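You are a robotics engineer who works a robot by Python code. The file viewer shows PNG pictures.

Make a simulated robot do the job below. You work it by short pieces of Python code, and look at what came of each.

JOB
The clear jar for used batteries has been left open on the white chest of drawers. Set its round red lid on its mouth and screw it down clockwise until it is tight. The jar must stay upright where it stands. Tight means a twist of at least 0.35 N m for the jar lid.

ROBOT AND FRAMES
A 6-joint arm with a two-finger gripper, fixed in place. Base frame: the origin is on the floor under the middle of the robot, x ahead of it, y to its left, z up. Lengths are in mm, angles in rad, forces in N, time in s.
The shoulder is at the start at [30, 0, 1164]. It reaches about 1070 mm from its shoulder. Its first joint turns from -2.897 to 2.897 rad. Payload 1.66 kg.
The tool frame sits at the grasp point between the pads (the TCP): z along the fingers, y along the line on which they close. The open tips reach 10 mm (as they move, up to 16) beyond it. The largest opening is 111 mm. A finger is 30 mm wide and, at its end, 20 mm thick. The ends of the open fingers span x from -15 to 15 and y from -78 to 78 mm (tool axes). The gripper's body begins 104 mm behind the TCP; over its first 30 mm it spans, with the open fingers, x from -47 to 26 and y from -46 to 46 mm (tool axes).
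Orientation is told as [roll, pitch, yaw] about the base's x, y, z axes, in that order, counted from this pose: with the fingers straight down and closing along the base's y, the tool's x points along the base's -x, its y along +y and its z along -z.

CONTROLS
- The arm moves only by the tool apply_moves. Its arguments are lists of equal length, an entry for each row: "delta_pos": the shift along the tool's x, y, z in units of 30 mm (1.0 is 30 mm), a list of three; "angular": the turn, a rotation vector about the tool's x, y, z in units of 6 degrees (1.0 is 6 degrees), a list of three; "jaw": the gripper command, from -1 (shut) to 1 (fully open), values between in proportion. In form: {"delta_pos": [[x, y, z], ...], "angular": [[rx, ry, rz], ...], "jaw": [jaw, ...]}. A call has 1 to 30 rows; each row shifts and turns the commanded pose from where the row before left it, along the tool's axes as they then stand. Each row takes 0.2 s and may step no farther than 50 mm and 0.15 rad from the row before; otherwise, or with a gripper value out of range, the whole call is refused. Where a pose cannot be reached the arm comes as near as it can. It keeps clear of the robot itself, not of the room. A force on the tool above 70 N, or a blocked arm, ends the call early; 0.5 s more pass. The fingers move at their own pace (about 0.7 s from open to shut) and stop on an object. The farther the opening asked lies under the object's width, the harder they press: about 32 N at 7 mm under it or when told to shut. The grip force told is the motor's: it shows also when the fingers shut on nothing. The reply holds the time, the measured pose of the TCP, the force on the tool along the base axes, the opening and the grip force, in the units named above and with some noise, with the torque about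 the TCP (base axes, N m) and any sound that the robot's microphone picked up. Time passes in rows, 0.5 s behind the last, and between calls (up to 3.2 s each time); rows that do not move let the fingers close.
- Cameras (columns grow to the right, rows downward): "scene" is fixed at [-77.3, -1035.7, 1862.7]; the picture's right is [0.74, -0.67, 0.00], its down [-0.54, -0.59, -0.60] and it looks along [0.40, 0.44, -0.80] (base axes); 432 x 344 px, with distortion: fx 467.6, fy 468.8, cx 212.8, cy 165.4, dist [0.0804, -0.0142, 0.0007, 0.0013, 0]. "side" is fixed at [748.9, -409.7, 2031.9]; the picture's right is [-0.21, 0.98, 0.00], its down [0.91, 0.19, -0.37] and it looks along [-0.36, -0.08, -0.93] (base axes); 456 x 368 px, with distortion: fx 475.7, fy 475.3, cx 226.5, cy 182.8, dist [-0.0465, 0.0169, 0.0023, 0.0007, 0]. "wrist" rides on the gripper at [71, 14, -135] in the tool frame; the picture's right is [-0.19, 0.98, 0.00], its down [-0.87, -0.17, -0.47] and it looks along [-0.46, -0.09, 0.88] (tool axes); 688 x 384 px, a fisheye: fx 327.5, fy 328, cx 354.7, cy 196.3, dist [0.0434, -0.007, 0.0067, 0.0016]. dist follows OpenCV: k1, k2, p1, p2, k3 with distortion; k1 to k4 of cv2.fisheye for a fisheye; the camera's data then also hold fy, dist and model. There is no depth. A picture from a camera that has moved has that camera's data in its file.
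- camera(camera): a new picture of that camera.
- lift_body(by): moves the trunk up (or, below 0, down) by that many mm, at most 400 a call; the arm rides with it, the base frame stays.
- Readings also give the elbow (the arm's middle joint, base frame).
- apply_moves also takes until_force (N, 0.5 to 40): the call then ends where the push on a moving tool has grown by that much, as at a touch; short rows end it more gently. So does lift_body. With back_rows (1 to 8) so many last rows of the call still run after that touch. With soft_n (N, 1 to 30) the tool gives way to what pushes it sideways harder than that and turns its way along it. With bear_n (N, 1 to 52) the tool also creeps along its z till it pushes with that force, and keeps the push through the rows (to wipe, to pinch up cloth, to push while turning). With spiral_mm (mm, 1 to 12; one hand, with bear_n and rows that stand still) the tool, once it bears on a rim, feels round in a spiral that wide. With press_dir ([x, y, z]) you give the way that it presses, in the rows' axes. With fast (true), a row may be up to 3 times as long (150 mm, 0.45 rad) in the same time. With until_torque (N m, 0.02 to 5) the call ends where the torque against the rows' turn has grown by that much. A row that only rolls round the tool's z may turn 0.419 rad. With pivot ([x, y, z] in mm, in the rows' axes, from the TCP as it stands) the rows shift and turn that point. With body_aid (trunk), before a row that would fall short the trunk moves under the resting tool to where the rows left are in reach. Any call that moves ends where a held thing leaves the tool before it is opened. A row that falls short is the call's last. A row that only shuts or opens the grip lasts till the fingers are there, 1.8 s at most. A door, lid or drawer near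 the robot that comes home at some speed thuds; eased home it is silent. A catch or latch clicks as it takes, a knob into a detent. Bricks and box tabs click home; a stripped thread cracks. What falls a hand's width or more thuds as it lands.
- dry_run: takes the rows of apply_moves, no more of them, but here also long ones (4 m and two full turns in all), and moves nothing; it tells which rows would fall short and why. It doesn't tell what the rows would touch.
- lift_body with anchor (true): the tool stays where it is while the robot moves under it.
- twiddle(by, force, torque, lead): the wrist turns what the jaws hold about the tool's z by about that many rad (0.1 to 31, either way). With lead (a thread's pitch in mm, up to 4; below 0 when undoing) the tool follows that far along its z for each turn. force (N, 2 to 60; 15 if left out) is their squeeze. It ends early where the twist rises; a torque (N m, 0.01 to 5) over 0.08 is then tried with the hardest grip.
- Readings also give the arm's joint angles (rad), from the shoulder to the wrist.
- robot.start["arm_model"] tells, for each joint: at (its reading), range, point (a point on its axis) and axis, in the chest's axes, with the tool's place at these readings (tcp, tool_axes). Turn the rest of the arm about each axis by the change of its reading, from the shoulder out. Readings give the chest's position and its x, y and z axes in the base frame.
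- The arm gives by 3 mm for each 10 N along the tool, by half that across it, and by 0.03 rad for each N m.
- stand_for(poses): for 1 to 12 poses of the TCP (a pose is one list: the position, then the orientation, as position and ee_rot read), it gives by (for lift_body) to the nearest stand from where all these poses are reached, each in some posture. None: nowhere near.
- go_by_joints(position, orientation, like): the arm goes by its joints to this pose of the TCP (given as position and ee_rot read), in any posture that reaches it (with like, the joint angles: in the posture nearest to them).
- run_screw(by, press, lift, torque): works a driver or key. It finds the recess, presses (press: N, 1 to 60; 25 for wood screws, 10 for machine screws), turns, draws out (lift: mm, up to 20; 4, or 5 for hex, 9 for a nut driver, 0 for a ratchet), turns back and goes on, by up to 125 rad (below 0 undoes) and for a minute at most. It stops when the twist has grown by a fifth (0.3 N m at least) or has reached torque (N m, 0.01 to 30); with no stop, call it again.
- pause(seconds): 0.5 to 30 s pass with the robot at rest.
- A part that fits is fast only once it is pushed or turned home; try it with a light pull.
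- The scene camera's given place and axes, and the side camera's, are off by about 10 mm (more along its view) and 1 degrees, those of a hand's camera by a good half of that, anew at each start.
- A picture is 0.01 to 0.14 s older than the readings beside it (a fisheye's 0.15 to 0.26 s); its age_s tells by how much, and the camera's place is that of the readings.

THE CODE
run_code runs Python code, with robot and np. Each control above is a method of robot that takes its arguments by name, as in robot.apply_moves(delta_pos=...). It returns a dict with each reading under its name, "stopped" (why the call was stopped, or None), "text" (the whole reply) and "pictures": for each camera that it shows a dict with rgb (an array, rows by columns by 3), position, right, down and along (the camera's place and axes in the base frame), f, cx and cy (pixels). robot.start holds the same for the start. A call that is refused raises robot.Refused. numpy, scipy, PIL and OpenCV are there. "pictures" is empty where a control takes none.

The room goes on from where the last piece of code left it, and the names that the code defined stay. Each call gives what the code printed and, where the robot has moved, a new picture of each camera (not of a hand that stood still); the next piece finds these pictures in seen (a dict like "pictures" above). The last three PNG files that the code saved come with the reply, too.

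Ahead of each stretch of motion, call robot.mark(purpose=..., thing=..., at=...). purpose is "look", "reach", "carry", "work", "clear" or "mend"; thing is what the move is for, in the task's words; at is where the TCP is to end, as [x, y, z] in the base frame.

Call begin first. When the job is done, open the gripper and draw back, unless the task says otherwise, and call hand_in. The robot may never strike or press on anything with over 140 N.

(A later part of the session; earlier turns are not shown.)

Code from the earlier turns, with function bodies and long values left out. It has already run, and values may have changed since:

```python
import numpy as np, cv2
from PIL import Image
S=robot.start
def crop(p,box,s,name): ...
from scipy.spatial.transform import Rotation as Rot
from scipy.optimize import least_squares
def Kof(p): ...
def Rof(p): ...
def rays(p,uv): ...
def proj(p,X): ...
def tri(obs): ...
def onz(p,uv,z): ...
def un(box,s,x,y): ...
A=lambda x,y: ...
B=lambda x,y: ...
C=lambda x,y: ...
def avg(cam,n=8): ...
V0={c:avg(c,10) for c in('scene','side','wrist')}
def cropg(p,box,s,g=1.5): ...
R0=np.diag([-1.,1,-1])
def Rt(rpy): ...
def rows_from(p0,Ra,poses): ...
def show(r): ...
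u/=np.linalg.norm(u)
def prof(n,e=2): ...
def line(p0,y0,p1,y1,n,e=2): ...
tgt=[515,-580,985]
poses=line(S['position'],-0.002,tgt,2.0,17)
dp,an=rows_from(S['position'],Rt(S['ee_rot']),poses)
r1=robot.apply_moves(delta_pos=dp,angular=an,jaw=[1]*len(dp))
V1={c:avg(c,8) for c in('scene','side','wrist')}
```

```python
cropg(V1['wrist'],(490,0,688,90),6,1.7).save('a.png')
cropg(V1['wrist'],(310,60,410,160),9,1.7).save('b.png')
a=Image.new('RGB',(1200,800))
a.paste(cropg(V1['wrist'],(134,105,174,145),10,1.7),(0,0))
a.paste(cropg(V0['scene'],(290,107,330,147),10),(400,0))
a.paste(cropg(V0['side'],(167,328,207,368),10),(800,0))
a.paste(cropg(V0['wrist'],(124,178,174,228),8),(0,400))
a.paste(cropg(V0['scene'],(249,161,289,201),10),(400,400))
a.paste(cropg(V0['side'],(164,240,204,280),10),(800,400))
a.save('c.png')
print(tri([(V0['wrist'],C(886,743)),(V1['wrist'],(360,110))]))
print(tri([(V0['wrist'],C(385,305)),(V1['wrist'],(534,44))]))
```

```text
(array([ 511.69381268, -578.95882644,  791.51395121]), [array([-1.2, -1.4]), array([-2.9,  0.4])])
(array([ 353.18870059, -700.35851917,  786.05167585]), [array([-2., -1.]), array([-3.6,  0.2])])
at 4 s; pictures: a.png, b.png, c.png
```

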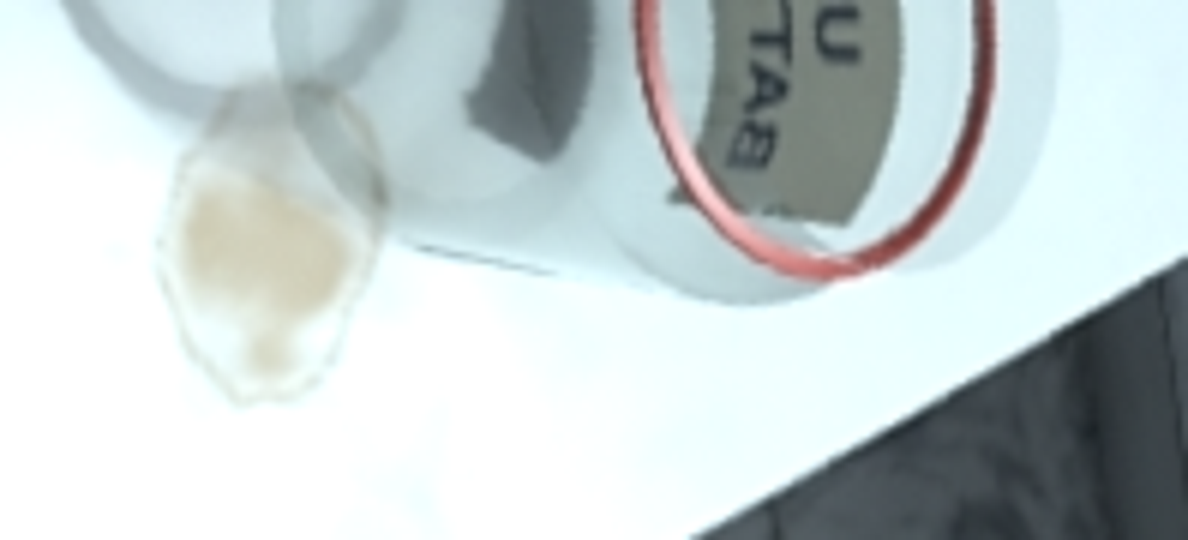

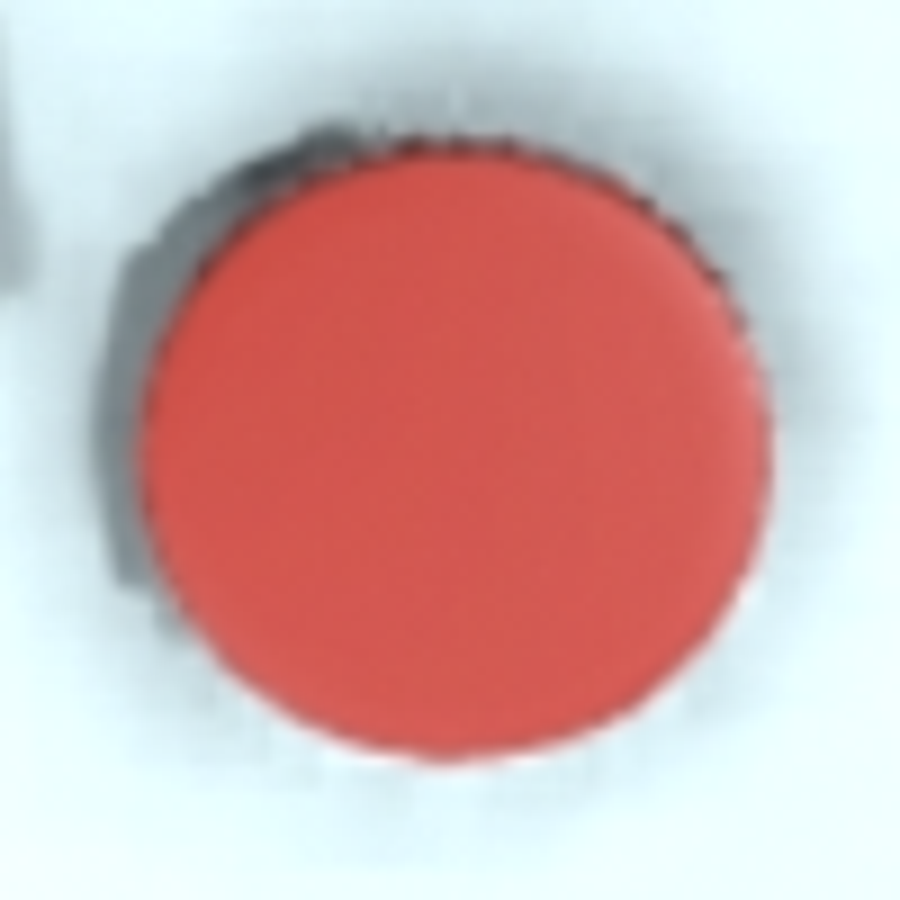

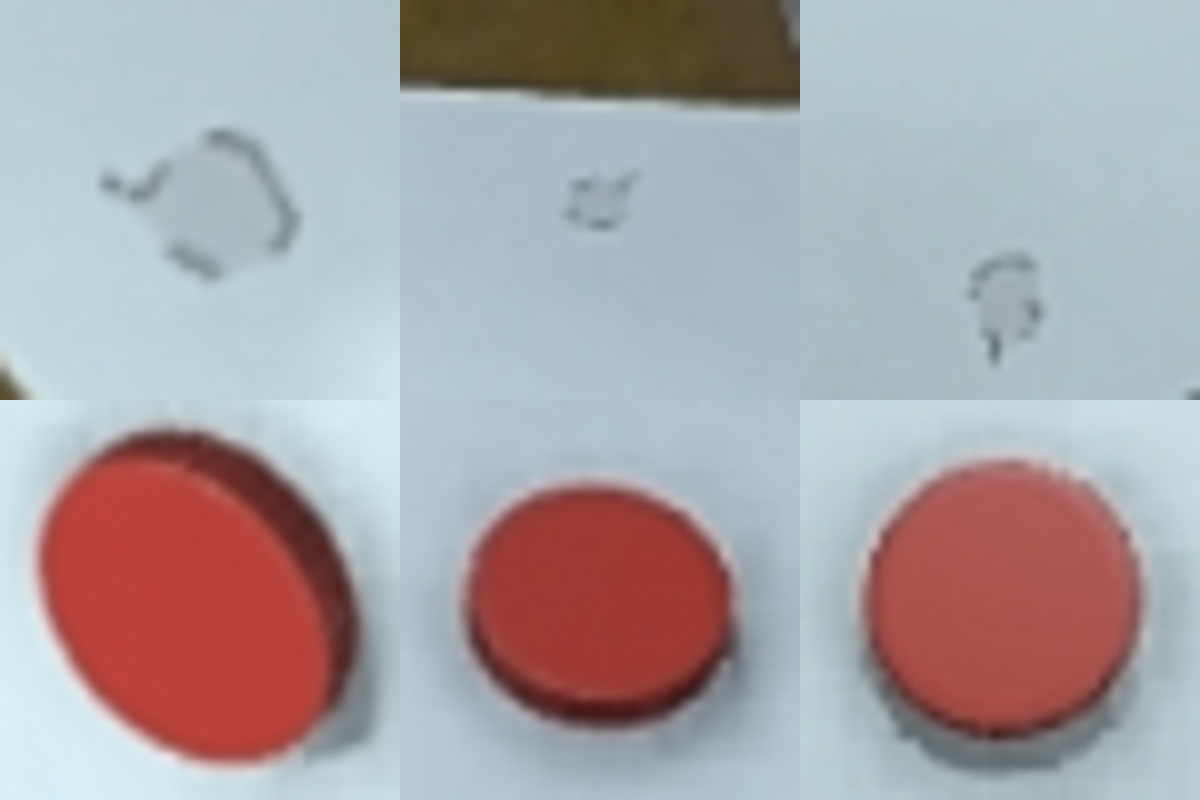

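```python
from scipy.ndimage import map_coordinates, gaussian_filter
def samp(img,uv): return map_coordinates(img,[uv[:,1],uv[:,0]],order=1,mode='nearest')
def lid_edge(p,c,rmax,n=60,skip=None):
    f=p['f32']; red=(f[...,0]-f[...,1])/(f.sum(2)+10); G=f[...,1]+f[...,2]
    out=[]
    for a in np.linspace(0,2*np.pi,n,endpoint=False):
        if skip and skip(np.degrees(a)): continue
        d=np.array([np.cos(a),np.sin(a)]); t=np.arange(0,rmax,0.05); uv=np.array(c)+t[:,None]*d
        v=samp(red,uv); i=np.argmax(v<0.02)
        if i==0: continue
        g=samp(G,uv); lo=max(i-40,0); hi=min(i+35,len(t)-1)
        gi=g[lo:i].min(); go=g[hi]
        if go-gi<40: continue
        j0=lo+np.argmin(g[lo:i]); j=j0+np.argmax(g[j0:hi+1]>(gi+go)/2)
        if uv[j,1]<1: continue
        out.append(uv[j])
    return np.array(out)
def circ(c,r,n=180):
    a=np.linspace(0,2*np.pi,n,endpoint=False); return np.c_[c[0]+r*np.cos(a),c[1]+r*np.sin(a),np.full(n,c[2])]
def ring_pts(p,c,rmin,rmax,n=60,thr=12):
    f=p['f32']; red=f[...,0]-f[...,1]-0.5*np.maximum(f[...,1]-f[...,2],0)
    out=[];H,W=red.shape
    for a in np.linspace(0,2*np.pi,n,endpoint=False):
        d=np.array([np.cos(a),np.sin(a)]); t=np.arange(rmin,rmax,0.1); uv=np.array(c)+t[:,None]*d
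        ok=(uv[:,0]>=0)&(uv[:,1]>=0)&(uv[:,0]<W-1)&(uv[:,1]<H-1)
        if ok.sum()<10: continue
        uv=uv[ok]; v=samp(red,uv); i=v.argmax()
        if v[i]<thr: continue
        w=np.clip(v-(v[i]-10)/2,0,None)
        if w[0]>0 or w[-1]>0: continue
        q=(uv*w[:,None]).sum(0)/w.sum()
        if min(q)>1: out.append(q)
    return np.array(out)
views=[]
def addview(name,p,kind,rd=None,lid=None,ring=None,pts={}):
    views.append(dict(name=name,p=p,kind=kind,rd=rd,lid=lid,ring=ring,pts=dict(pts)))
addview('scene0',V0['scene'],'scene',lid=lid_edge(V0['scene'],(268.5,181),22,36),ring=ring_pts(V0['scene'],(268.7,252.5),9,22,36),
        pts={'spot':un((235,228),14,207,260),'chip':un((290,107),10,598-400,203),'chiptip':un((290,107),10,634-400,176)})
addview('side0',V0['side'],'side',lid=lid_edge(V0['side'],(184,259.5),22,36),ring=ring_pts(V0['side'],(132,170),8,19,36),
        pts={'spot':un((108,148),14,752,638),'stain':un((108,148),14,668,657),'chip':un((167,328),10,1007-800,297),'chiptip':un((167,328),10,994-800,357)})
addview('w0',V0['wrist'],'wrist',rd=S,lid=lid_edge(V0['wrist'],(148,202),32,48),ring=ring_pts(V0['wrist'],(1,148),2,28,72),
        pts={'spot':un((0,95),12,822,345),'stain':un((0,95),12,770,425)})
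addview('w1',V1['wrist'],'wrist',rd=r1,lid=lid_edge(V1['wrist'],(360,110),45,60),ring=ring_pts(V1['wrist'],(626,10),15,45,60),
        pts={'spot':un((490,0),6,270,352),'stain':un((490,0),6,262,250),'chip':un((134,105),10,218,203),'chiptip':un((134,105),10,108,181)})
for v in views: print(v['name'],len(v['lid']),len(v['ring']))
def adj(p,dt,dr,extra=None):
    R=Rof(p); R2=R@Rot.from_rotvec(dr).as_matrix(); pos=p['position']+R@dt
    if extra is not None:
        R2=Rot.from_rotvec(extra[3:]).as_matrix()@R2; pos=pos+extra[:3]
    q=dict(p); q['position']=pos; q['right'],q['down'],q['along']=R2.T; return q
def sdist(poly,pts):
    a=poly;b=np.roll(poly,-1,0);e=b-a
    t=np.clip(((pts[:,None]-a)*e).sum(2)/np.maximum((e*e).sum(1),1e-12),0,1)
    d=pts[:,None]-(a+t[...,None]*e); n=np.linalg.norm(d,axis=2); j=n.argmin(1); i=np.arange(len(pts))
    cen=poly.mean(0)
    return n[i,j]*np.sign((d[i,j]*(pts-cen)).sum(1))
from scipy.spatial import ConvexHull
def cyl_out(p,c,r,z0,z1):
    uv=np.r_[proj(p,circ([c[0],c[1],z0],r,120)),proj(p,circ([c[0],c[1],z1],r,120))]
    return uv[ConvexHull(uv).vertices]
names=['spot','stain','chip','chiptip']
def unpack(x):
    D=dict(scene=x[0:6],side=x[6:12],wrist=x[12:18],zt=x[18],lid=x[19:21],lr=x[21],lh=x[22],ring=x[23:26],rr=x[26],bias=x[27:30])
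    D['pts']={n:x[30+2*i:32+2*i] for i,n in enumerate(names)}
    D['ex']=x[38:].reshape(-1,6); return D
def camof(D,i):
    v=views[i];k=D[v['kind']]
    return adj(v['p'],k[:3],k[3:]/1000,np.r_[D['ex'][i][:3],D['ex'][i][3:]/1000] if v['kind']=='wrist' else None)
extra_res=[]
def res(x,verbose=False):
    D=unpack(x);o=[]
    o+=[D['scene']/[8,8,14,12,12,12],D['side']/[8,8,14,12,12,12],D['wrist']/[4,4,6,7,7,7],(D['ex']/[.4,.4,.4,1.2,1.2,1.2]).ravel(),D['bias']/0.25]
    for i,v in enumerate(views):
        p=camof(D,i);rs={}
        if v['lid'] is not None:
            rs['lid']=sdist(cyl_out(p,D['lid'],D['lr'],D['zt'],D['zt']+D['lh']),v['lid'])-D['bias'][['scene','side','wrist'].index(v['kind'])]; o.append(rs['lid']/0.6)
        if v['ring'] is not None:
            rs['ring']=sdist(proj(p,circ(D['ring'],D['rr'])),v['ring']); o.append(rs['ring']/0.7)
        for n,uv in v['pts'].items():
            rs[n]=proj(p,[*D['pts'][n],D['zt']])[0]-uv; o.append(rs[n]/0.5)
        if verbose: print(v['name'],{k:round(float(np.sqrt((a**2).mean())),2) for k,a in rs.items()})
    for f in extra_res: o.append(np.atleast_1d(f(D)))
    return np.concatenate(o)
def solve(x0):
    x0=np.r_[x0,np.zeros(38+6*len(views)-len(x0))]
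    s=least_squares(res,x0,loss='soft_l1',f_scale=2,diff_step=None)
    sd=np.sqrt(np.diag(np.linalg.inv(s.jac.T@s.jac)))
    D=unpack(s.x);E=unpack(sd);res(s.x,True)
    for k in D:
        if k not in('pts','ex'): print(k,np.round(D[k],2),'+-',np.round(E[k],2))
    print('reach',np.hypot(D['ring'][0]-30,D['ring'][1]))
    return s.x,D
x0=np.r_[np.zeros(18),780,512,-579,35,14,325,-750,885,33,0,0,0,355,-685,353,-700,735,-535,745,-535]
X,D=solve(x0)
```

```text
scene0 36 25
side0 36 22
w0 48 32
w1 57 35
scene0 {'lid': 0.22, 'ring': 0.08, 'spot': 0.39, 'chip': 0.16, 'chiptip': 0.1}
side0 {'lid': 0.3, 'ring': 0.19, 'spot': 0.18, 'stain': 0.48, 'chip': 0.1, 'chiptip': 0.44}
w0 {'lid': 0.15, 'ring': 0.07, 'spot': 0.22, 'stain': 0.27}
w1 {'lid': 0.24, 'ring': 0.11, 'spot': 0.18, 'stain': 0.34, 'chip': 0.05, 'chiptip': 0.2}
scene [ -0.63   4.85  14.23 -11.42 -16.92 -29.51] +- [ 6.07  6.74 10.81  5.41  4.44  8.4 ]
side [-1.53  1.77  5.41 -7.38 -4.64  1.37] +- [6.57 6.84 8.71 5.42 5.39 5.37]
wrist [  2.9   -0.05  -6.06   1.05 -10.84   1.94] +- [1.9  3.18 4.81 3.46 2.84 4.73]
zt 786.84 +- 6.14
lid [ 510.09 -582.74] +- [1.35 1.79]
lr 35.96 +- 0.36
lh 12.3 +- 0.74
ring [ 325.19 -759.72  884.63] +- [2.88 3.38 5.69]
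rr 33.9 +- 0.34
bias [0.03 0.12 0.  ] +- [0.13 0.12 0.18]
reach 815.0554635845323
at 4 s; pictures: none, as the robot has not moved
```

```python
robot.mark(purpose='reach',thing='round red lid',at=[510,-583,803])
r2=robot.lift_body(by=-70); show(r2)
V2={c:avg(c,8) for c in('scene','side','wrist')}
print({a:b for a,b in V2['wrist'].items() if a not in('rgb','f32','raw')})
```

```text
t: 5.5
position: [515.2, -581.4, 916.4]
ee_rot: [0.001, -0.004, 2.001]
wrist_force: [-0.3, 0.4, 0.5]
torque: [-0.02, -0.02, -0.01]
opening: 110.6
grasp_force: 0.2
joint angles: [0.874, 1.075, 0.0, 1.885, 0.0, 1.574, -2.876]
elbow: [241.0, -254.0, 1274.6]
trunk travel left (down, up): [-91.0, 499.0]
chest position: [0.2, 0.5, 1095.7]
chest axes: [[1.0, 0.0, 0.0], [0.0, 1.0, 0.0], [0.0, 0.0, 1.0]]
{'position': array([ 534.6, -651.4, 1053. ]), 'right': array([-0.9713, -0.2378,  0.0019]), 'down': array([-0.2086,  0.8559,  0.4732]), 'along': array([-0.1141,  0.4592, -0.881 ]), 'f': 327.5, 'cx': 354.7, 'cy': 196.3, 'fy': 328.0, 'dist': array([ 0.0434, -0.007 ,  0.0067,  0.0016]), 'model': 'fisheye', 'age_s': 0.162}
at 5 s; pictures: scene, wrist, side
```

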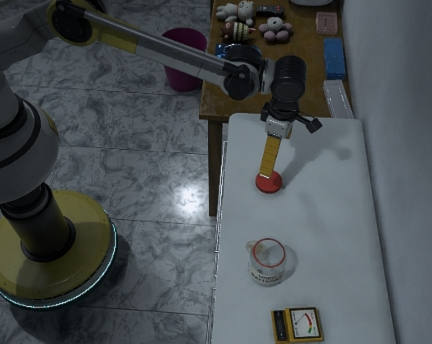

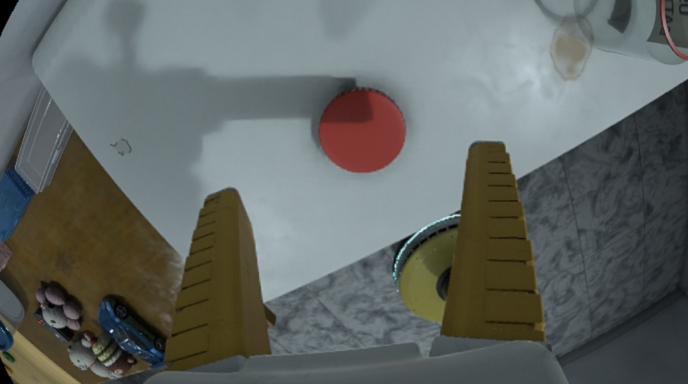

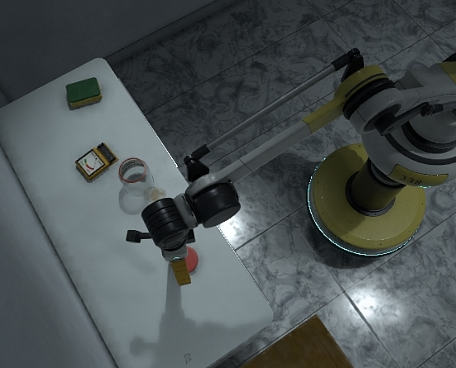

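```python
def fk(rd,chest=None):
    q=rd['joint angles']; cz=chest if chest else rd['chest position'][2]
    r=374.37*np.sin(q[1])+345.67*np.sin(q[3])+100; z=374.37*np.cos(q[1])+345.67*np.cos(q[3])
    R=Rot.from_rotvec([0,0,-q[0]]).as_matrix()@Rot.from_rotvec([q[4],0,0]).as_matrix()@Rot.from_rotvec([0,q[5]-np.pi/2,0]).as_matrix()@Rot.from_rotvec([0,0,-q[6]]).as_matrix()@R0
    return np.array([30+r*np.cos(q[0]),-r*np.sin(q[0]),cz+z])+R[:,2]*249.8,R
for rd,V in((S,V0),(r1,V1),(r2,V2)):
    R=Rt(rd['ee_rot']);p=V['wrist']; pf,Rf=fk(rd)
    print(rd['position'],np.round(pf,1),np.round(Rot.from_matrix(Rf@R0).as_euler('xyz'),4),np.round(R.T@(p['position']-rd['position']),1),np.round(Rot.from_matrix(R.T@Rof(p)).as_rotvec(),4))
a=Image.new('RGB',(1200,1000))
a.paste(cropg(V2['wrist'],(101,127,141,167),10,1.7),(0,0))
a.paste(cropg(V2['wrist'],(545,30,595,80),8,1.5),(400,0))
a.paste(cropg(V2['wrist'],(190,180,250,240),10,2.2),(0,400))
a.paste(cropg(V2['wrist'],(458,130,518,190),10,2.2),(600,400))
a.save('a.png')
a=Image.new('RGB',(1200,1200))
a.paste(cropg(V0['scene'],(125,15,185,75),10,1.9),(0,0))
a.paste(cropg(V0['side'],(300,170,400,270),6,1.9),(600,0))
a.paste(cropg(V1['scene'],(245,110,305,170),10,1.7),(0,600))
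a.paste(cropg(V1['side'],(150,230,210,290),10,1.7),(600,600))
a.save('b.png')
```

```text
[424.7, -218.8, 1057.7] [ 425.2 -220.  1058.5] [0.0001 0.0002 0.    ] [  70.9   11.1 -135.8] [-0.3561 -0.4315  1.7208]
[515.1, -580.5, 985.5] [ 516.1 -580.9  986.4] [ 1.400e-03 -5.000e-03  2.004e+00] [  73.9   13.9 -135.2] [-0.3562 -0.4293  1.7213]
[515.2, -581.4, 916.4] [ 516.  -580.7  917.2] [ 8.000e-04 -3.100e-03  2.002e+00] [  71.2   11.7 -136.9] [-0.355  -0.4296  1.7217]
at 5 s; pictures: a.png, b.png
```

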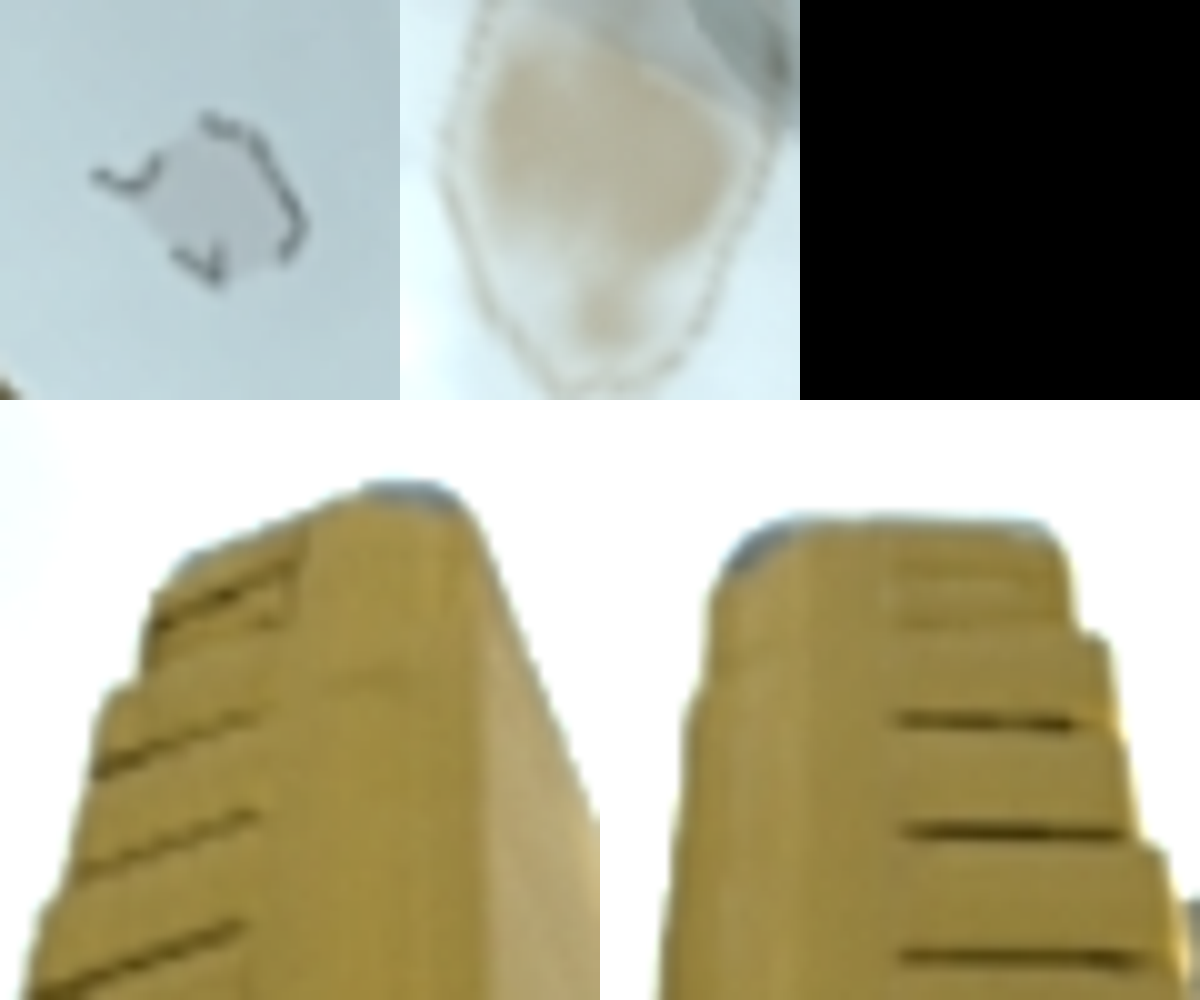

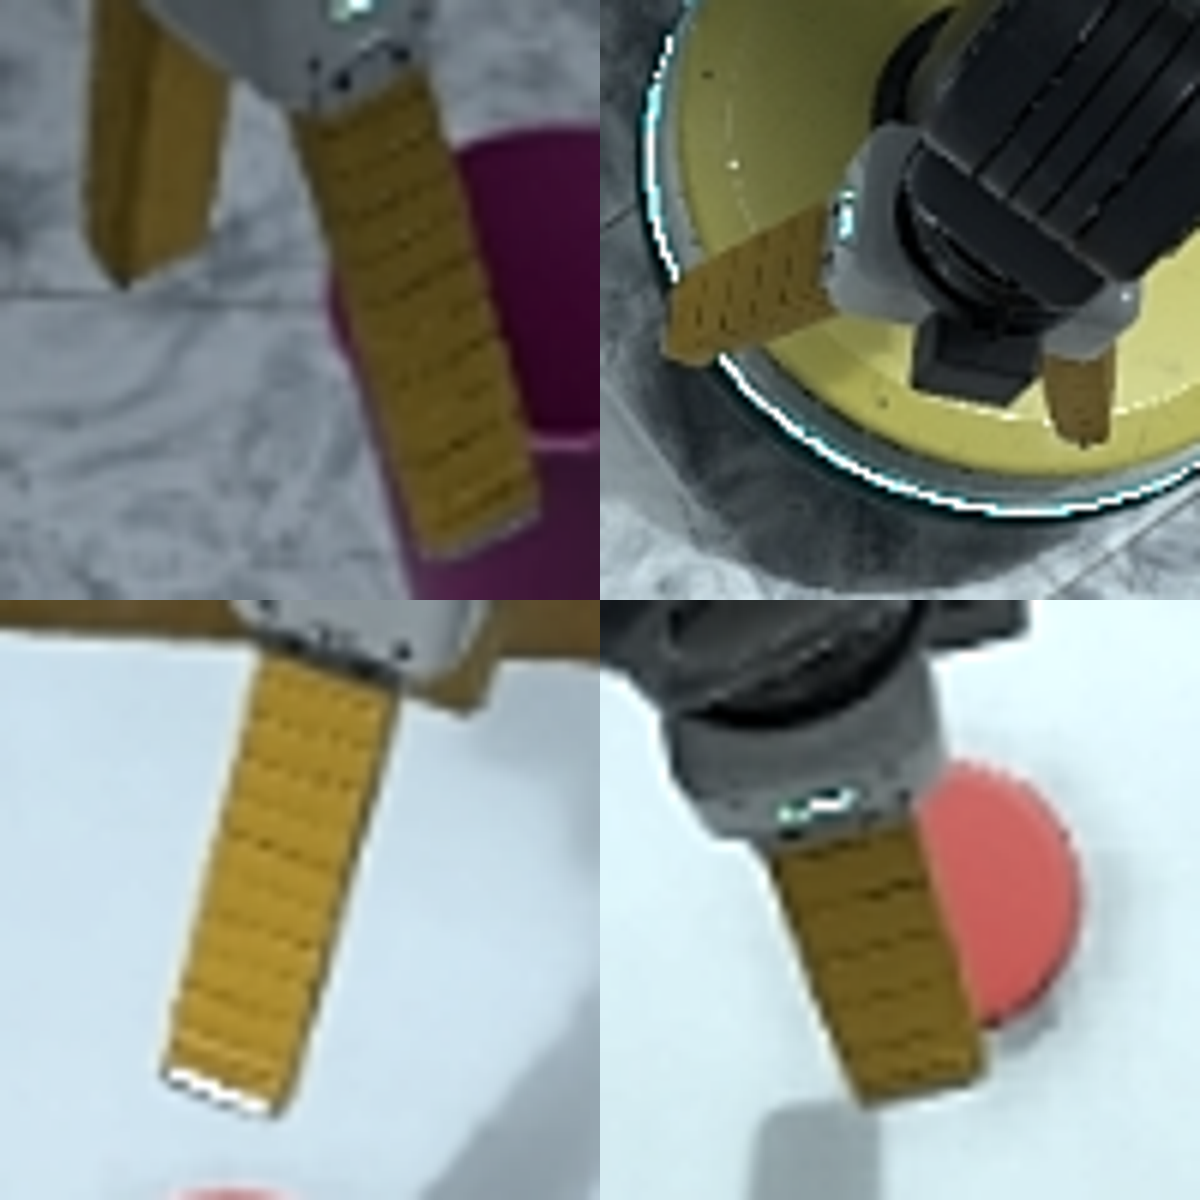

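```python
Rc=Rot.from_rotvec([-0.3558,-0.4301,1.7213]).as_matrix(); tc=np.array([71,14,-135.])
def pose_of(rd,V=None):
    pf,Rf=fk(rd); ps=[np.array(rd['position']),pf+[-0.3,0.3,-0.3],pf+[-0.3,0.3,-0.3]]
    R=Rot.from_matrix([Rf,Rt(rd['ee_rot'])]).mean().as_matrix()
    if V is not None: ps.append(V['wrist']['position']-R@tc)
    return np.mean(ps,0),R
def wcam(p,T):
    q=dict(p); q['position']=T[0]+T[1]@tc; q['right'],q['down'],q['along']=(T[1]@Rc).T; return q
T0,T1,T2=pose_of(S,V0),pose_of(r1,V1),pose_of(r2,V2)
print(T0[0],T1[0],T2[0])
views[2]['p']=wcam(V0['wrist'],T0); views[3]['p']=wcam(V1['wrist'],T1)
del views[4:]
addview('w2',wcam(V2['wrist'],T2),'wrist',rd=r2,lid=lid_edge(V2['wrist'],(362,130),55,60),ring=ring_pts(V2['wrist'],(686,20),10,55,72),
        pts={'spot':un((545,30),8,605-400,318),'chip':un((101,127),10,220,200),'chiptip':un((101,127),10,100,177)})
TT=wcam(V0['wrist'],(np.zeros(3),np.eye(3)))
L=lambda x,y:un((190,180),10,x,y-400); Rr=lambda x,y:un((458,130),10,x-600,y-400)
pairs=[(L(425,490),Rr(757,543)),(L(255,713),Rr(897,720)),(L(257,815),Rr(903,830)),(L(245,925),Rr(910,957))]
def onx(p,uv,x):
    d=rays(p,uv); t=(x-p['position'][0])/d[:,0]; return p['position']+d*t[:,None]
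def fing(D,v=False):
    p=adj(TT,D['wrist'][:3],D['wrist'][3:]/1000);o=[]
    for i,pr in enumerate(pairs):
        a,b=onx(p,pr,14.5)
        if v: print(a,b)
        o+=[(a[1]+b[1])/1.0,(a[2]-b[2])/1.5]
        if i==0: o+=[((b[1]-a[1])/2-59)/2.5,((a[2]+b[2])/2-9)/3]
    return np.array(o)
fx_obs=[('scene',T0,-1,un((125,15),10,483,537)),('scene',T1,1,un((245,110),10,220,495)),('side',T1,-1,un((150,230),10,325,495)),('side',T0,-1,un((300,170),6,72,322))]
def fing2(D,v=False):
    o=[]
    for k,T,s,uv in fx_obs:
        p=adj(V0[k],D[k][:3],D[k][3:]/1000); e=proj(p,T[0]+T[1]@[0,77*s,4])[0]-uv
        if v: print(k,e)
        o+=list(e/0.9)
    return np.array(o)
fing(D,True);fing2(D,True)
extra_res[:]=[]
X,D=solve(X)
fing(D,True);fing2(D,True)
extra_res[:]=[fing,fing2]
X,D=solve(X)
fing(D,True);fing2(D,True)
```

```text
[ 424.83515694 -219.95325389 1058.14375871] [ 515.77686604 -581.22821827  985.84911461] [ 515.97575692 -580.72814271  917.09427032]
[ 14.5        -60.31814368   4.59104867] [14.5        63.0447031   5.82245823]
[ 14.5        -60.97562153 -17.95761475] [ 14.5         62.00367246 -16.50094485]
[ 14.5        -56.60442023 -27.96746476] [ 14.5         58.52810475 -26.6004308 ]
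[ 14.5        -53.27511305 -37.24654196] [ 14.5         55.08976448 -36.72190083]
scene [ 0.75135756 -1.45862846]
scene [-0.64432898 -0.83864038]
side [ 0.91059209 -1.64042129]
side [ 1.48992343 -1.4433743 ]
scene0 {'lid': 0.22, 'ring': 0.08, 'spot': 0.53, 'chip': 0.13, 'chiptip': 0.07}
side0 {'lid': 0.31, 'ring': 0.18, 'spot': 0.26, 'stain': 0.49, 'chip': 0.14, 'chiptip': 0.52}
w0 {'lid': 0.15, 'ring': 0.09, 'spot': 0.22, 'stain': 0.29}
w1 {'lid': 0.23, 'ring': 0.1, 'spot': 0.31, 'stain': 0.37, 'chip': 0.07, 'chiptip': 0.13}
w2 {'lid': 0.23, 'ring': 0.1, 'spot': 0.3, 'chip': 0.08, 'chiptip': 0.15}
scene [ -0.14   5.67  15.61  -8.56 -18.83 -27.22] +- [6.05 6.62 9.04 5.36 4.43 8.24]
side [-1.76  1.07  5.62 -7.66 -2.34  1.  ] +- [6.54 6.82 7.62 5.41 5.34 5.33]
wrist [  2.74  -0.7   -7.41  -2.59 -11.41   2.56] +- [1.72 2.97 4.91 3.17 2.76 4.69]
zt 788.89 +- 5.8
lid [ 509.48 -579.87] +- [1.27 1.37]
lr 35.9 +- 0.27
lh 12.17 +- 0.67
ring [ 324.81 -756.85  885.65] +- [2.51 2.63 5.56]
rr 33.79 +- 0.26
bias [0.04 0.12 0.  ] +- [0.12 0.11 0.16]
reach 812.2450451878016
[ 14.5        -61.43022017   5.29187671] [14.5        63.44193334  6.39695344]
[ 14.5        -62.18317928 -17.38048042] [ 14.5         62.47005289 -16.00810379]
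[ 14.5        -57.78097942 -27.4677769 ] [ 14.5         58.98717799 -26.16242254]
[ 14.5       -54.4304639 -36.8280033] [ 14.5         55.53757804 -36.3520813 ]
scene [ 1.20060221 -0.36938618]
scene [0.08837938 0.03981973]
side [-0.1264722  -1.43955341]
side [ 0.47159889 -1.22619743]
scene0 {'lid': 0.22, 'ring': 0.08, 'spot': 0.58, 'chip': 0.2, 'chiptip': 0.15}
side0 {'lid': 0.3, 'ring': 0.21, 'spot': 0.21, 'stain': 0.42, 'chip': 0.23, 'chiptip': 0.5}
w0 {'lid': 0.15, 'ring': 0.09, 'spot': 0.26, 'stain': 0.3}
w1 {'lid': 0.23, 'ring': 0.11, 'spot': 0.33, 'stain': 0.35, 'chip': 0.07, 'chiptip': 0.12}
w2 {'lid': 0.24, 'ring': 0.09, 'spot': 0.29, 'chip': 0.11, 'chiptip': 0.1}
scene [  1.85   7.16  18.35  -6.76 -20.23 -21.87] +- [4.27 5.53 5.53 4.73 3.43 4.48]
side [ -1.77  -5.97   9.07 -13.72  -2.     1.69] +- [5.53 5.58 4.88 4.68 4.57 2.9 ]
wrist [  2.37  -1.    -6.29  -3.94 -11.56   4.87] +- [0.43 1.25 2.54 2.91 1.49 2.13]
zt 788.6 +- 2.41
lid [ 509.49 -579.42] +- [0.47 0.84]
lr 35.79 +- 0.19
lh 12.31 +- 0.66
ring [ 324.71 -755.79  884.89] +- [0.99 1.45 2.4 ]
rr 33.75 +- 0.22
bias [ 0.04  0.13 -0.01] +- [0.12 0.11 0.16]
reach 811.2200393095263
[ 14.5        -61.5492149    5.78870427] [14.5        62.61668664  6.16200541]
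[ 14.5        -62.36214385 -16.71694502] [ 14.5         61.66476114 -15.97938029]
[ 14.5        -57.98960818 -26.76078238] [ 14.5         58.21789538 -26.00881008]
[ 14.5        -54.66526894 -36.07934583] [ 14.5         54.80142693 -36.08097052]
scene [ 0.45452182 -0.07443583]
scene [-0.01873929 -0.04481286]
side [-0.30802807 -0.85695008]
side [ 0.58117743 -0.72362492]
at 5 s; pictures: none, as the robot has not moved
```

```python
cmd_p=np.array([515.6,-580.7,916.5]); cmd_R=T2[1]
poses=line(cmd_p,2.001,[509.5,-579.5,818],2.0,6)
dp,an=rows_from(cmd_p,cmd_R,poses)
robot.mark(purpose='reach',thing='round red lid',at=[509.5,-579.5,804])
r3=robot.apply_moves(delta_pos=dp,angular=an,jaw=list(np.linspace(0.9,0.58,6))); show(r3)
V3={c:avg(c,8) for c in('scene','side','wrist')}
T3=pose_of(r3,V3); print(T3)
cropg(V3['wrist'],(200,80,520,300),4,1.7).save('a.png')
```

```text
t: 7.1
position: [508.9, -577.8, 817.2]
ee_rot: [0.0, 0.006, 2.002]
wrist_force: [-0.2, -0.4, -0.1]
torque: [-0.02, 0.02, -0.01]
opening: 88.5
grasp_force: 0.6
joint angles: [0.88, 1.19, 0.0, 2.077, 0.0, 1.564, -2.88]
elbow: [253.9, -268.2, 1233.2]
joints allow a turn about the tool's z of: [5.76, 0.0]
trunk travel left (down, up): [-91.0, 499.0]
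chest position: [0.1, 0.5, 1095.8]
chest axes: [[1.0, 0.0, 0.0001], [0.0, 1.0, 0.0], [-0.0001, 0.0, 1.0]]
(array([ 508.90115378, -578.54590729,  817.21340303]), array([[ 4.17045186e-01, -9.08879323e-01,  3.41896146e-03],
       [-9.08864037e-01, -4.17058274e-01, -5.34399552e-03],
       [ 6.28295319e-03, -8.78683510e-04, -9.99979876e-01]]))
at 7 s; pictures: scene, wrist, side, a.png
```

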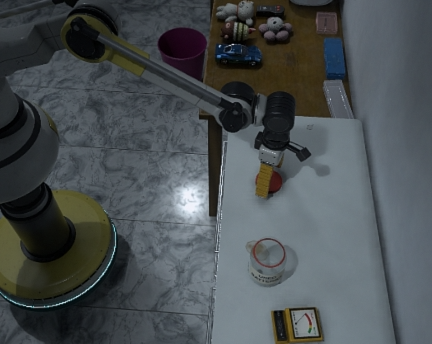

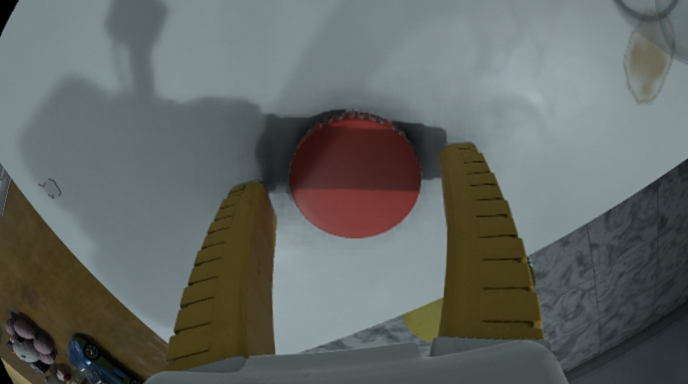

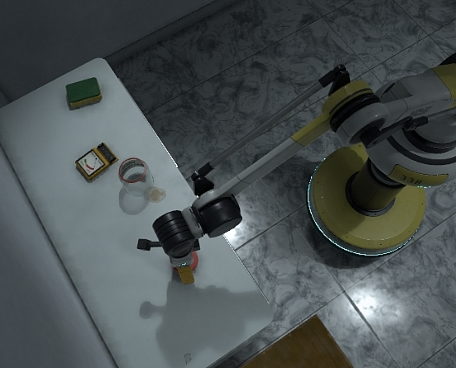

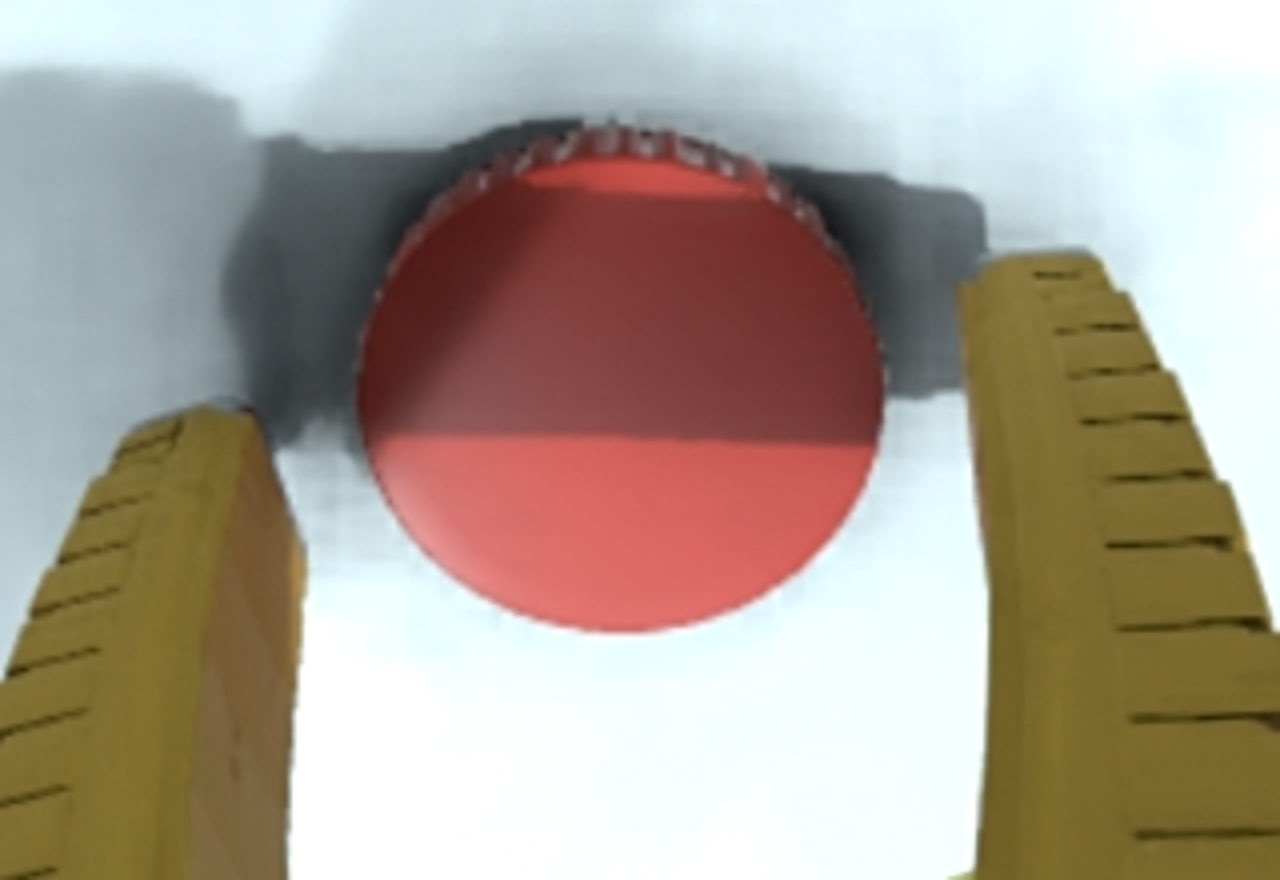

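```python
def red_edge(p,c,rmax,n=72,skip=None):
    f=p['f32']; red=(f[...,0]-f[...,1])
    out=[]
    for a in np.linspace(0,2*np.pi,n,endpoint=False):
        if skip and skip(np.degrees(a)): continue
        d=np.array([np.cos(a),np.sin(a)]); t=np.arange(0,rmax,0.05); uv=np.array(c)+t[:,None]*d
        v=samp(red,uv); i=np.argmax(v<0)
        if i==0: continue
        lo=i-50;hi=min(i+40,len(t)-1); th=(v[lo]+v[hi])/2
        out.append(uv[lo+np.argmax(v[lo:hi]<th)])
    return np.array(out)
e=lid_edge(V3['wrist'],(355,176),80,72,skip=lambda a:190<a<345)
e2=red_edge(V3['wrist'],(355,176),80,72,skip=lambda a:not(190<a<345))
del views[5:]
addview('w3',wcam(V3['wrist'],T3),'wrist',rd=r3,lid=np.r_[e,e2])
X,D=solve(X)
print('lid in tool',T3[1].T@(np.r_[D['lid'],D['zt']]-T3[0]-D['ex'][5][:3]))
def overlay(p,box,s,curves,pts=None,g=1.6):
    im=np.array(cropg(p,box,s,g))
    for cv,col in curves:
        q=((cv-np.array(box[:2])+.5)*s-.5)
        for a in q: cv2.circle(im,(int(round(a[0])),int(round(a[1]))),1,col,-1)
    if pts is not None:
        for a in (pts-np.array(box[:2])+.5)*s-.5: cv2.circle(im,(int(round(a[0])),int(round(a[1]))),2,(255,255,0),-1)
    return Image.fromarray(im)
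p=camof(D,5)
overlay(p,(260,90,460,260),6,[(proj(p,circ([*D['lid'],D['zt']],D['lr'])),(0,255,0)),(proj(p,circ([*D['lid'],D['zt']+D['lh']],D['lr'])),(0,0,255))],views[5]['lid']).save('a.png')
for n in D['pts']: print(n,proj(p,[*D['pts'][n],D['zt']]))
```

```text
scene0 {'lid': 0.22, 'ring': 0.09, 'spot': 0.6, 'chip': 0.19, 'chiptip': 0.14}
side0 {'lid': 0.3, 'ring': 0.2, 'spot': 0.22, 'stain': 0.42, 'chip': 0.26, 'chiptip': 0.49}
w0 {'lid': 0.16, 'ring': 0.1, 'spot': 0.3, 'stain': 0.33}
w1 {'lid': 0.23, 'ring': 0.12, 'spot': 0.34, 'stain': 0.37, 'chip': 0.07, 'chiptip': 0.13}
w2 {'lid': 0.23, 'ring': 0.09, 'spot': 0.31, 'chip': 0.14, 'chiptip': 0.08}
w3 {'lid': 0.34}
scene [  2.11   8.    17.13  -6.14 -20.58 -21.31] +- [4.27 5.51 5.22 4.68 3.43 4.44]
side [ -1.85  -5.12   8.07 -12.55  -1.94   2.02] +- [5.51 5.46 4.53 4.56 4.53 2.89]
wrist [  2.44  -1.32  -7.06  -4.59 -11.59   5.22] +- [0.43 1.16 2.42 2.56 1.5  2.06]
zt 789.05 +- 2.34
lid [ 509.09 -579.59] +- [0.43 0.73]
lr 35.73 +- 0.19
lh 12.03 +- 0.52
ring [ 324.11 -756.17  885.2 ] +- [0.93 1.28 2.36]
rr 33.77 +- 0.21
bias [0.09 0.17 0.1 ] +- [0.11 0.11 0.14]
reach 811.3583991309068
lid in tool [ 0.45557533  0.69347145 28.26809897]
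spot [[647.24751743  88.00091265]]
stain [[648.9701103   59.28834715]]
chip [[ 49.79962498 188.74307486]]
chiptip [[ 37.44969105 184.85412309]]
at 7 s; pictures: a.png
```

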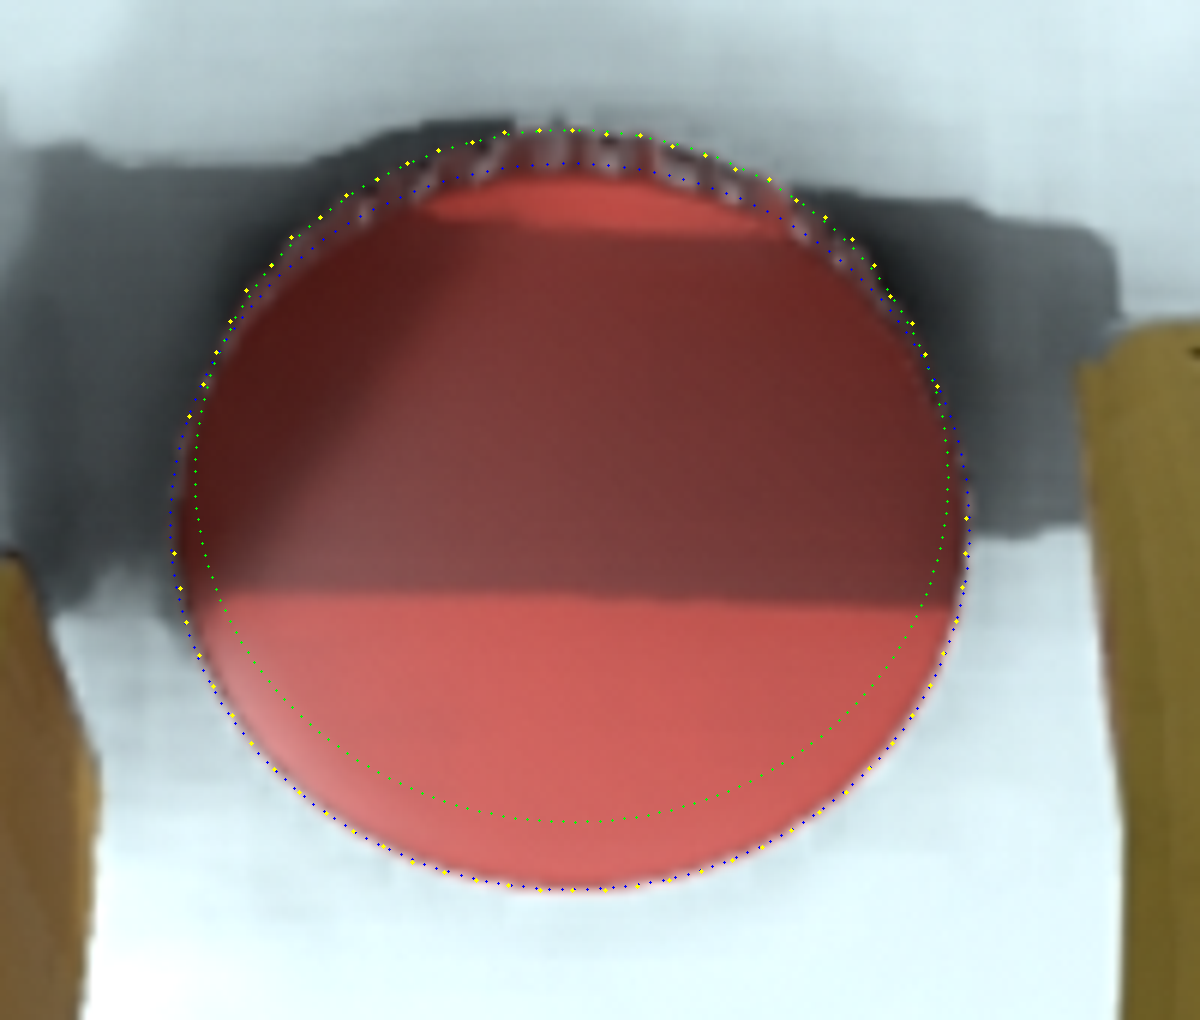

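```python
steps=[3.5,3,2.5,1.5,1.2,1.2,1.2,1.2,1.2,1.2,1.2,1.2,1.2]
dp=[[0,0,s/30] for s in steps]+[[0,0,-2.5/30]]
dp[0][0]=0.3/30; dp[0][1]=0.5/30
an=[[0,0,0] for _ in dp]
an[0]=(0.6*Rot.from_matrix(T3[1].T@Rt([0,0,2.001])).as_rotvec()/np.radians(6)).tolist()
r4=robot.apply_moves(delta_pos=dp,angular=an,jaw=[0.58]*len(dp),until_force=2.5,back_rows=1); show(r4)
print(pose_of(r4))
```

```text
t: 9.7
position: [511.1, -579.2, 806.4]
ee_rot: [0.002, 0.001, 2.002]
wrist_force: [0.3, -0.7, -0.1]
torque: [0.0, -0.02, 0.02]
opening: 88.5
grasp_force: 1.1
joint angles: [0.88, 1.22, 0.0, 2.079, -0.002, 1.573, -2.88]
elbow: [254.5, -271.2, 1224.5]
joints allow a turn about the tool's z of: [5.76, 0.0]
a touch in row 8; it went on from row 14
trunk travel left (down, up): [-93.0, 497.0]
chest position: [0.1, 0.6, 1095.8]
chest axes: [[1.0, 0.0, 0.0001], [0.0, 1.0, -0.0001], [-0.0001, 0.0001, 1.0]]
(array([ 509.76169615, -579.99204909,  806.23048397]), array([[ 4.17054138e-01, -9.08879049e-01, -2.17279685e-03],
       [-9.08881594e-01, -4.17053727e-01, -6.60503455e-04],
       [-3.05855273e-04,  2.25028077e-03, -9.99997421e-01]]))
at 10 s; pictures: scene, wrist, side
```

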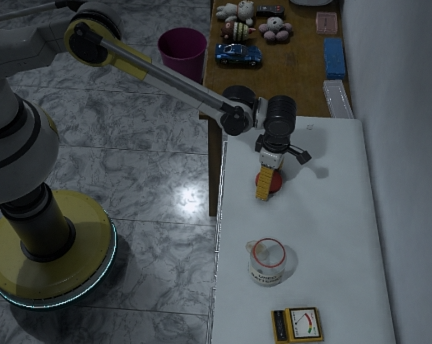

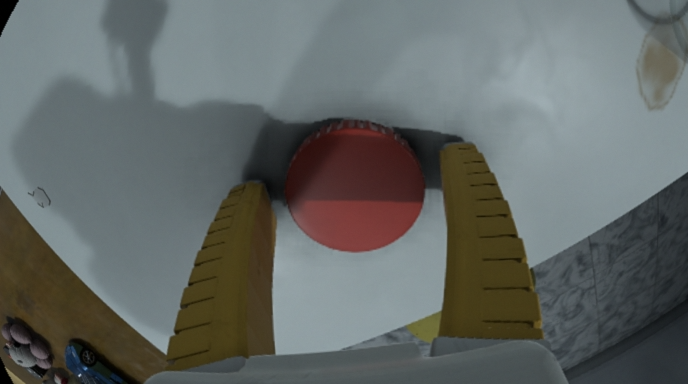

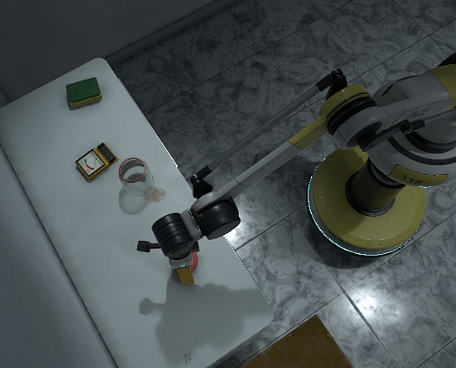

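```python
V4={c:avg(c,8) for c in('wrist',)}; T4=pose_of(r4,V4)
r5=robot.apply_moves(delta_pos=[[0,0,0]],angular=[[0,0,0]],jaw=[-1]); show(r5)
V5={c:avg(c,8) for c in('wrist','scene')}; T5=pose_of(r5,V5); print(T4[0],T5[0])
cropg(V5['wrist'],(200,80,520,300),4,1.9).save('a.png')
```

```text
t: 11.0
position: [511.1, -579.3, 806.3]
ee_rot: [0.002, 0.001, 2.002]
wrist_force: [0.3, -0.6, -0.2]
mean force: [0.12, -0.15, -0.12]
torque: [0.01, 0.0, 0.0]
opening: 68.2
grasp_force: 31.5
joint angles: [0.88, 1.22, 0.0, 2.079, -0.002, 1.573, -2.88]
elbow: [254.5, -271.2, 1224.5]
joints allow a turn about the tool's z of: [5.76, 0.0]
trunk travel left (down, up): [-93.0, 497.0]
chest position: [0.2, 0.5, 1095.8]
chest axes: [[1.0, 0.0, 0.0], [0.0, 1.0, 0.0], [0.0, 0.0, 1.0]]
[ 510.10130594 -580.19899246  806.37050295] [ 510.10130594 -580.22399246  806.34550295]
at 11 s; pictures: scene, wrist, side, a.png
```

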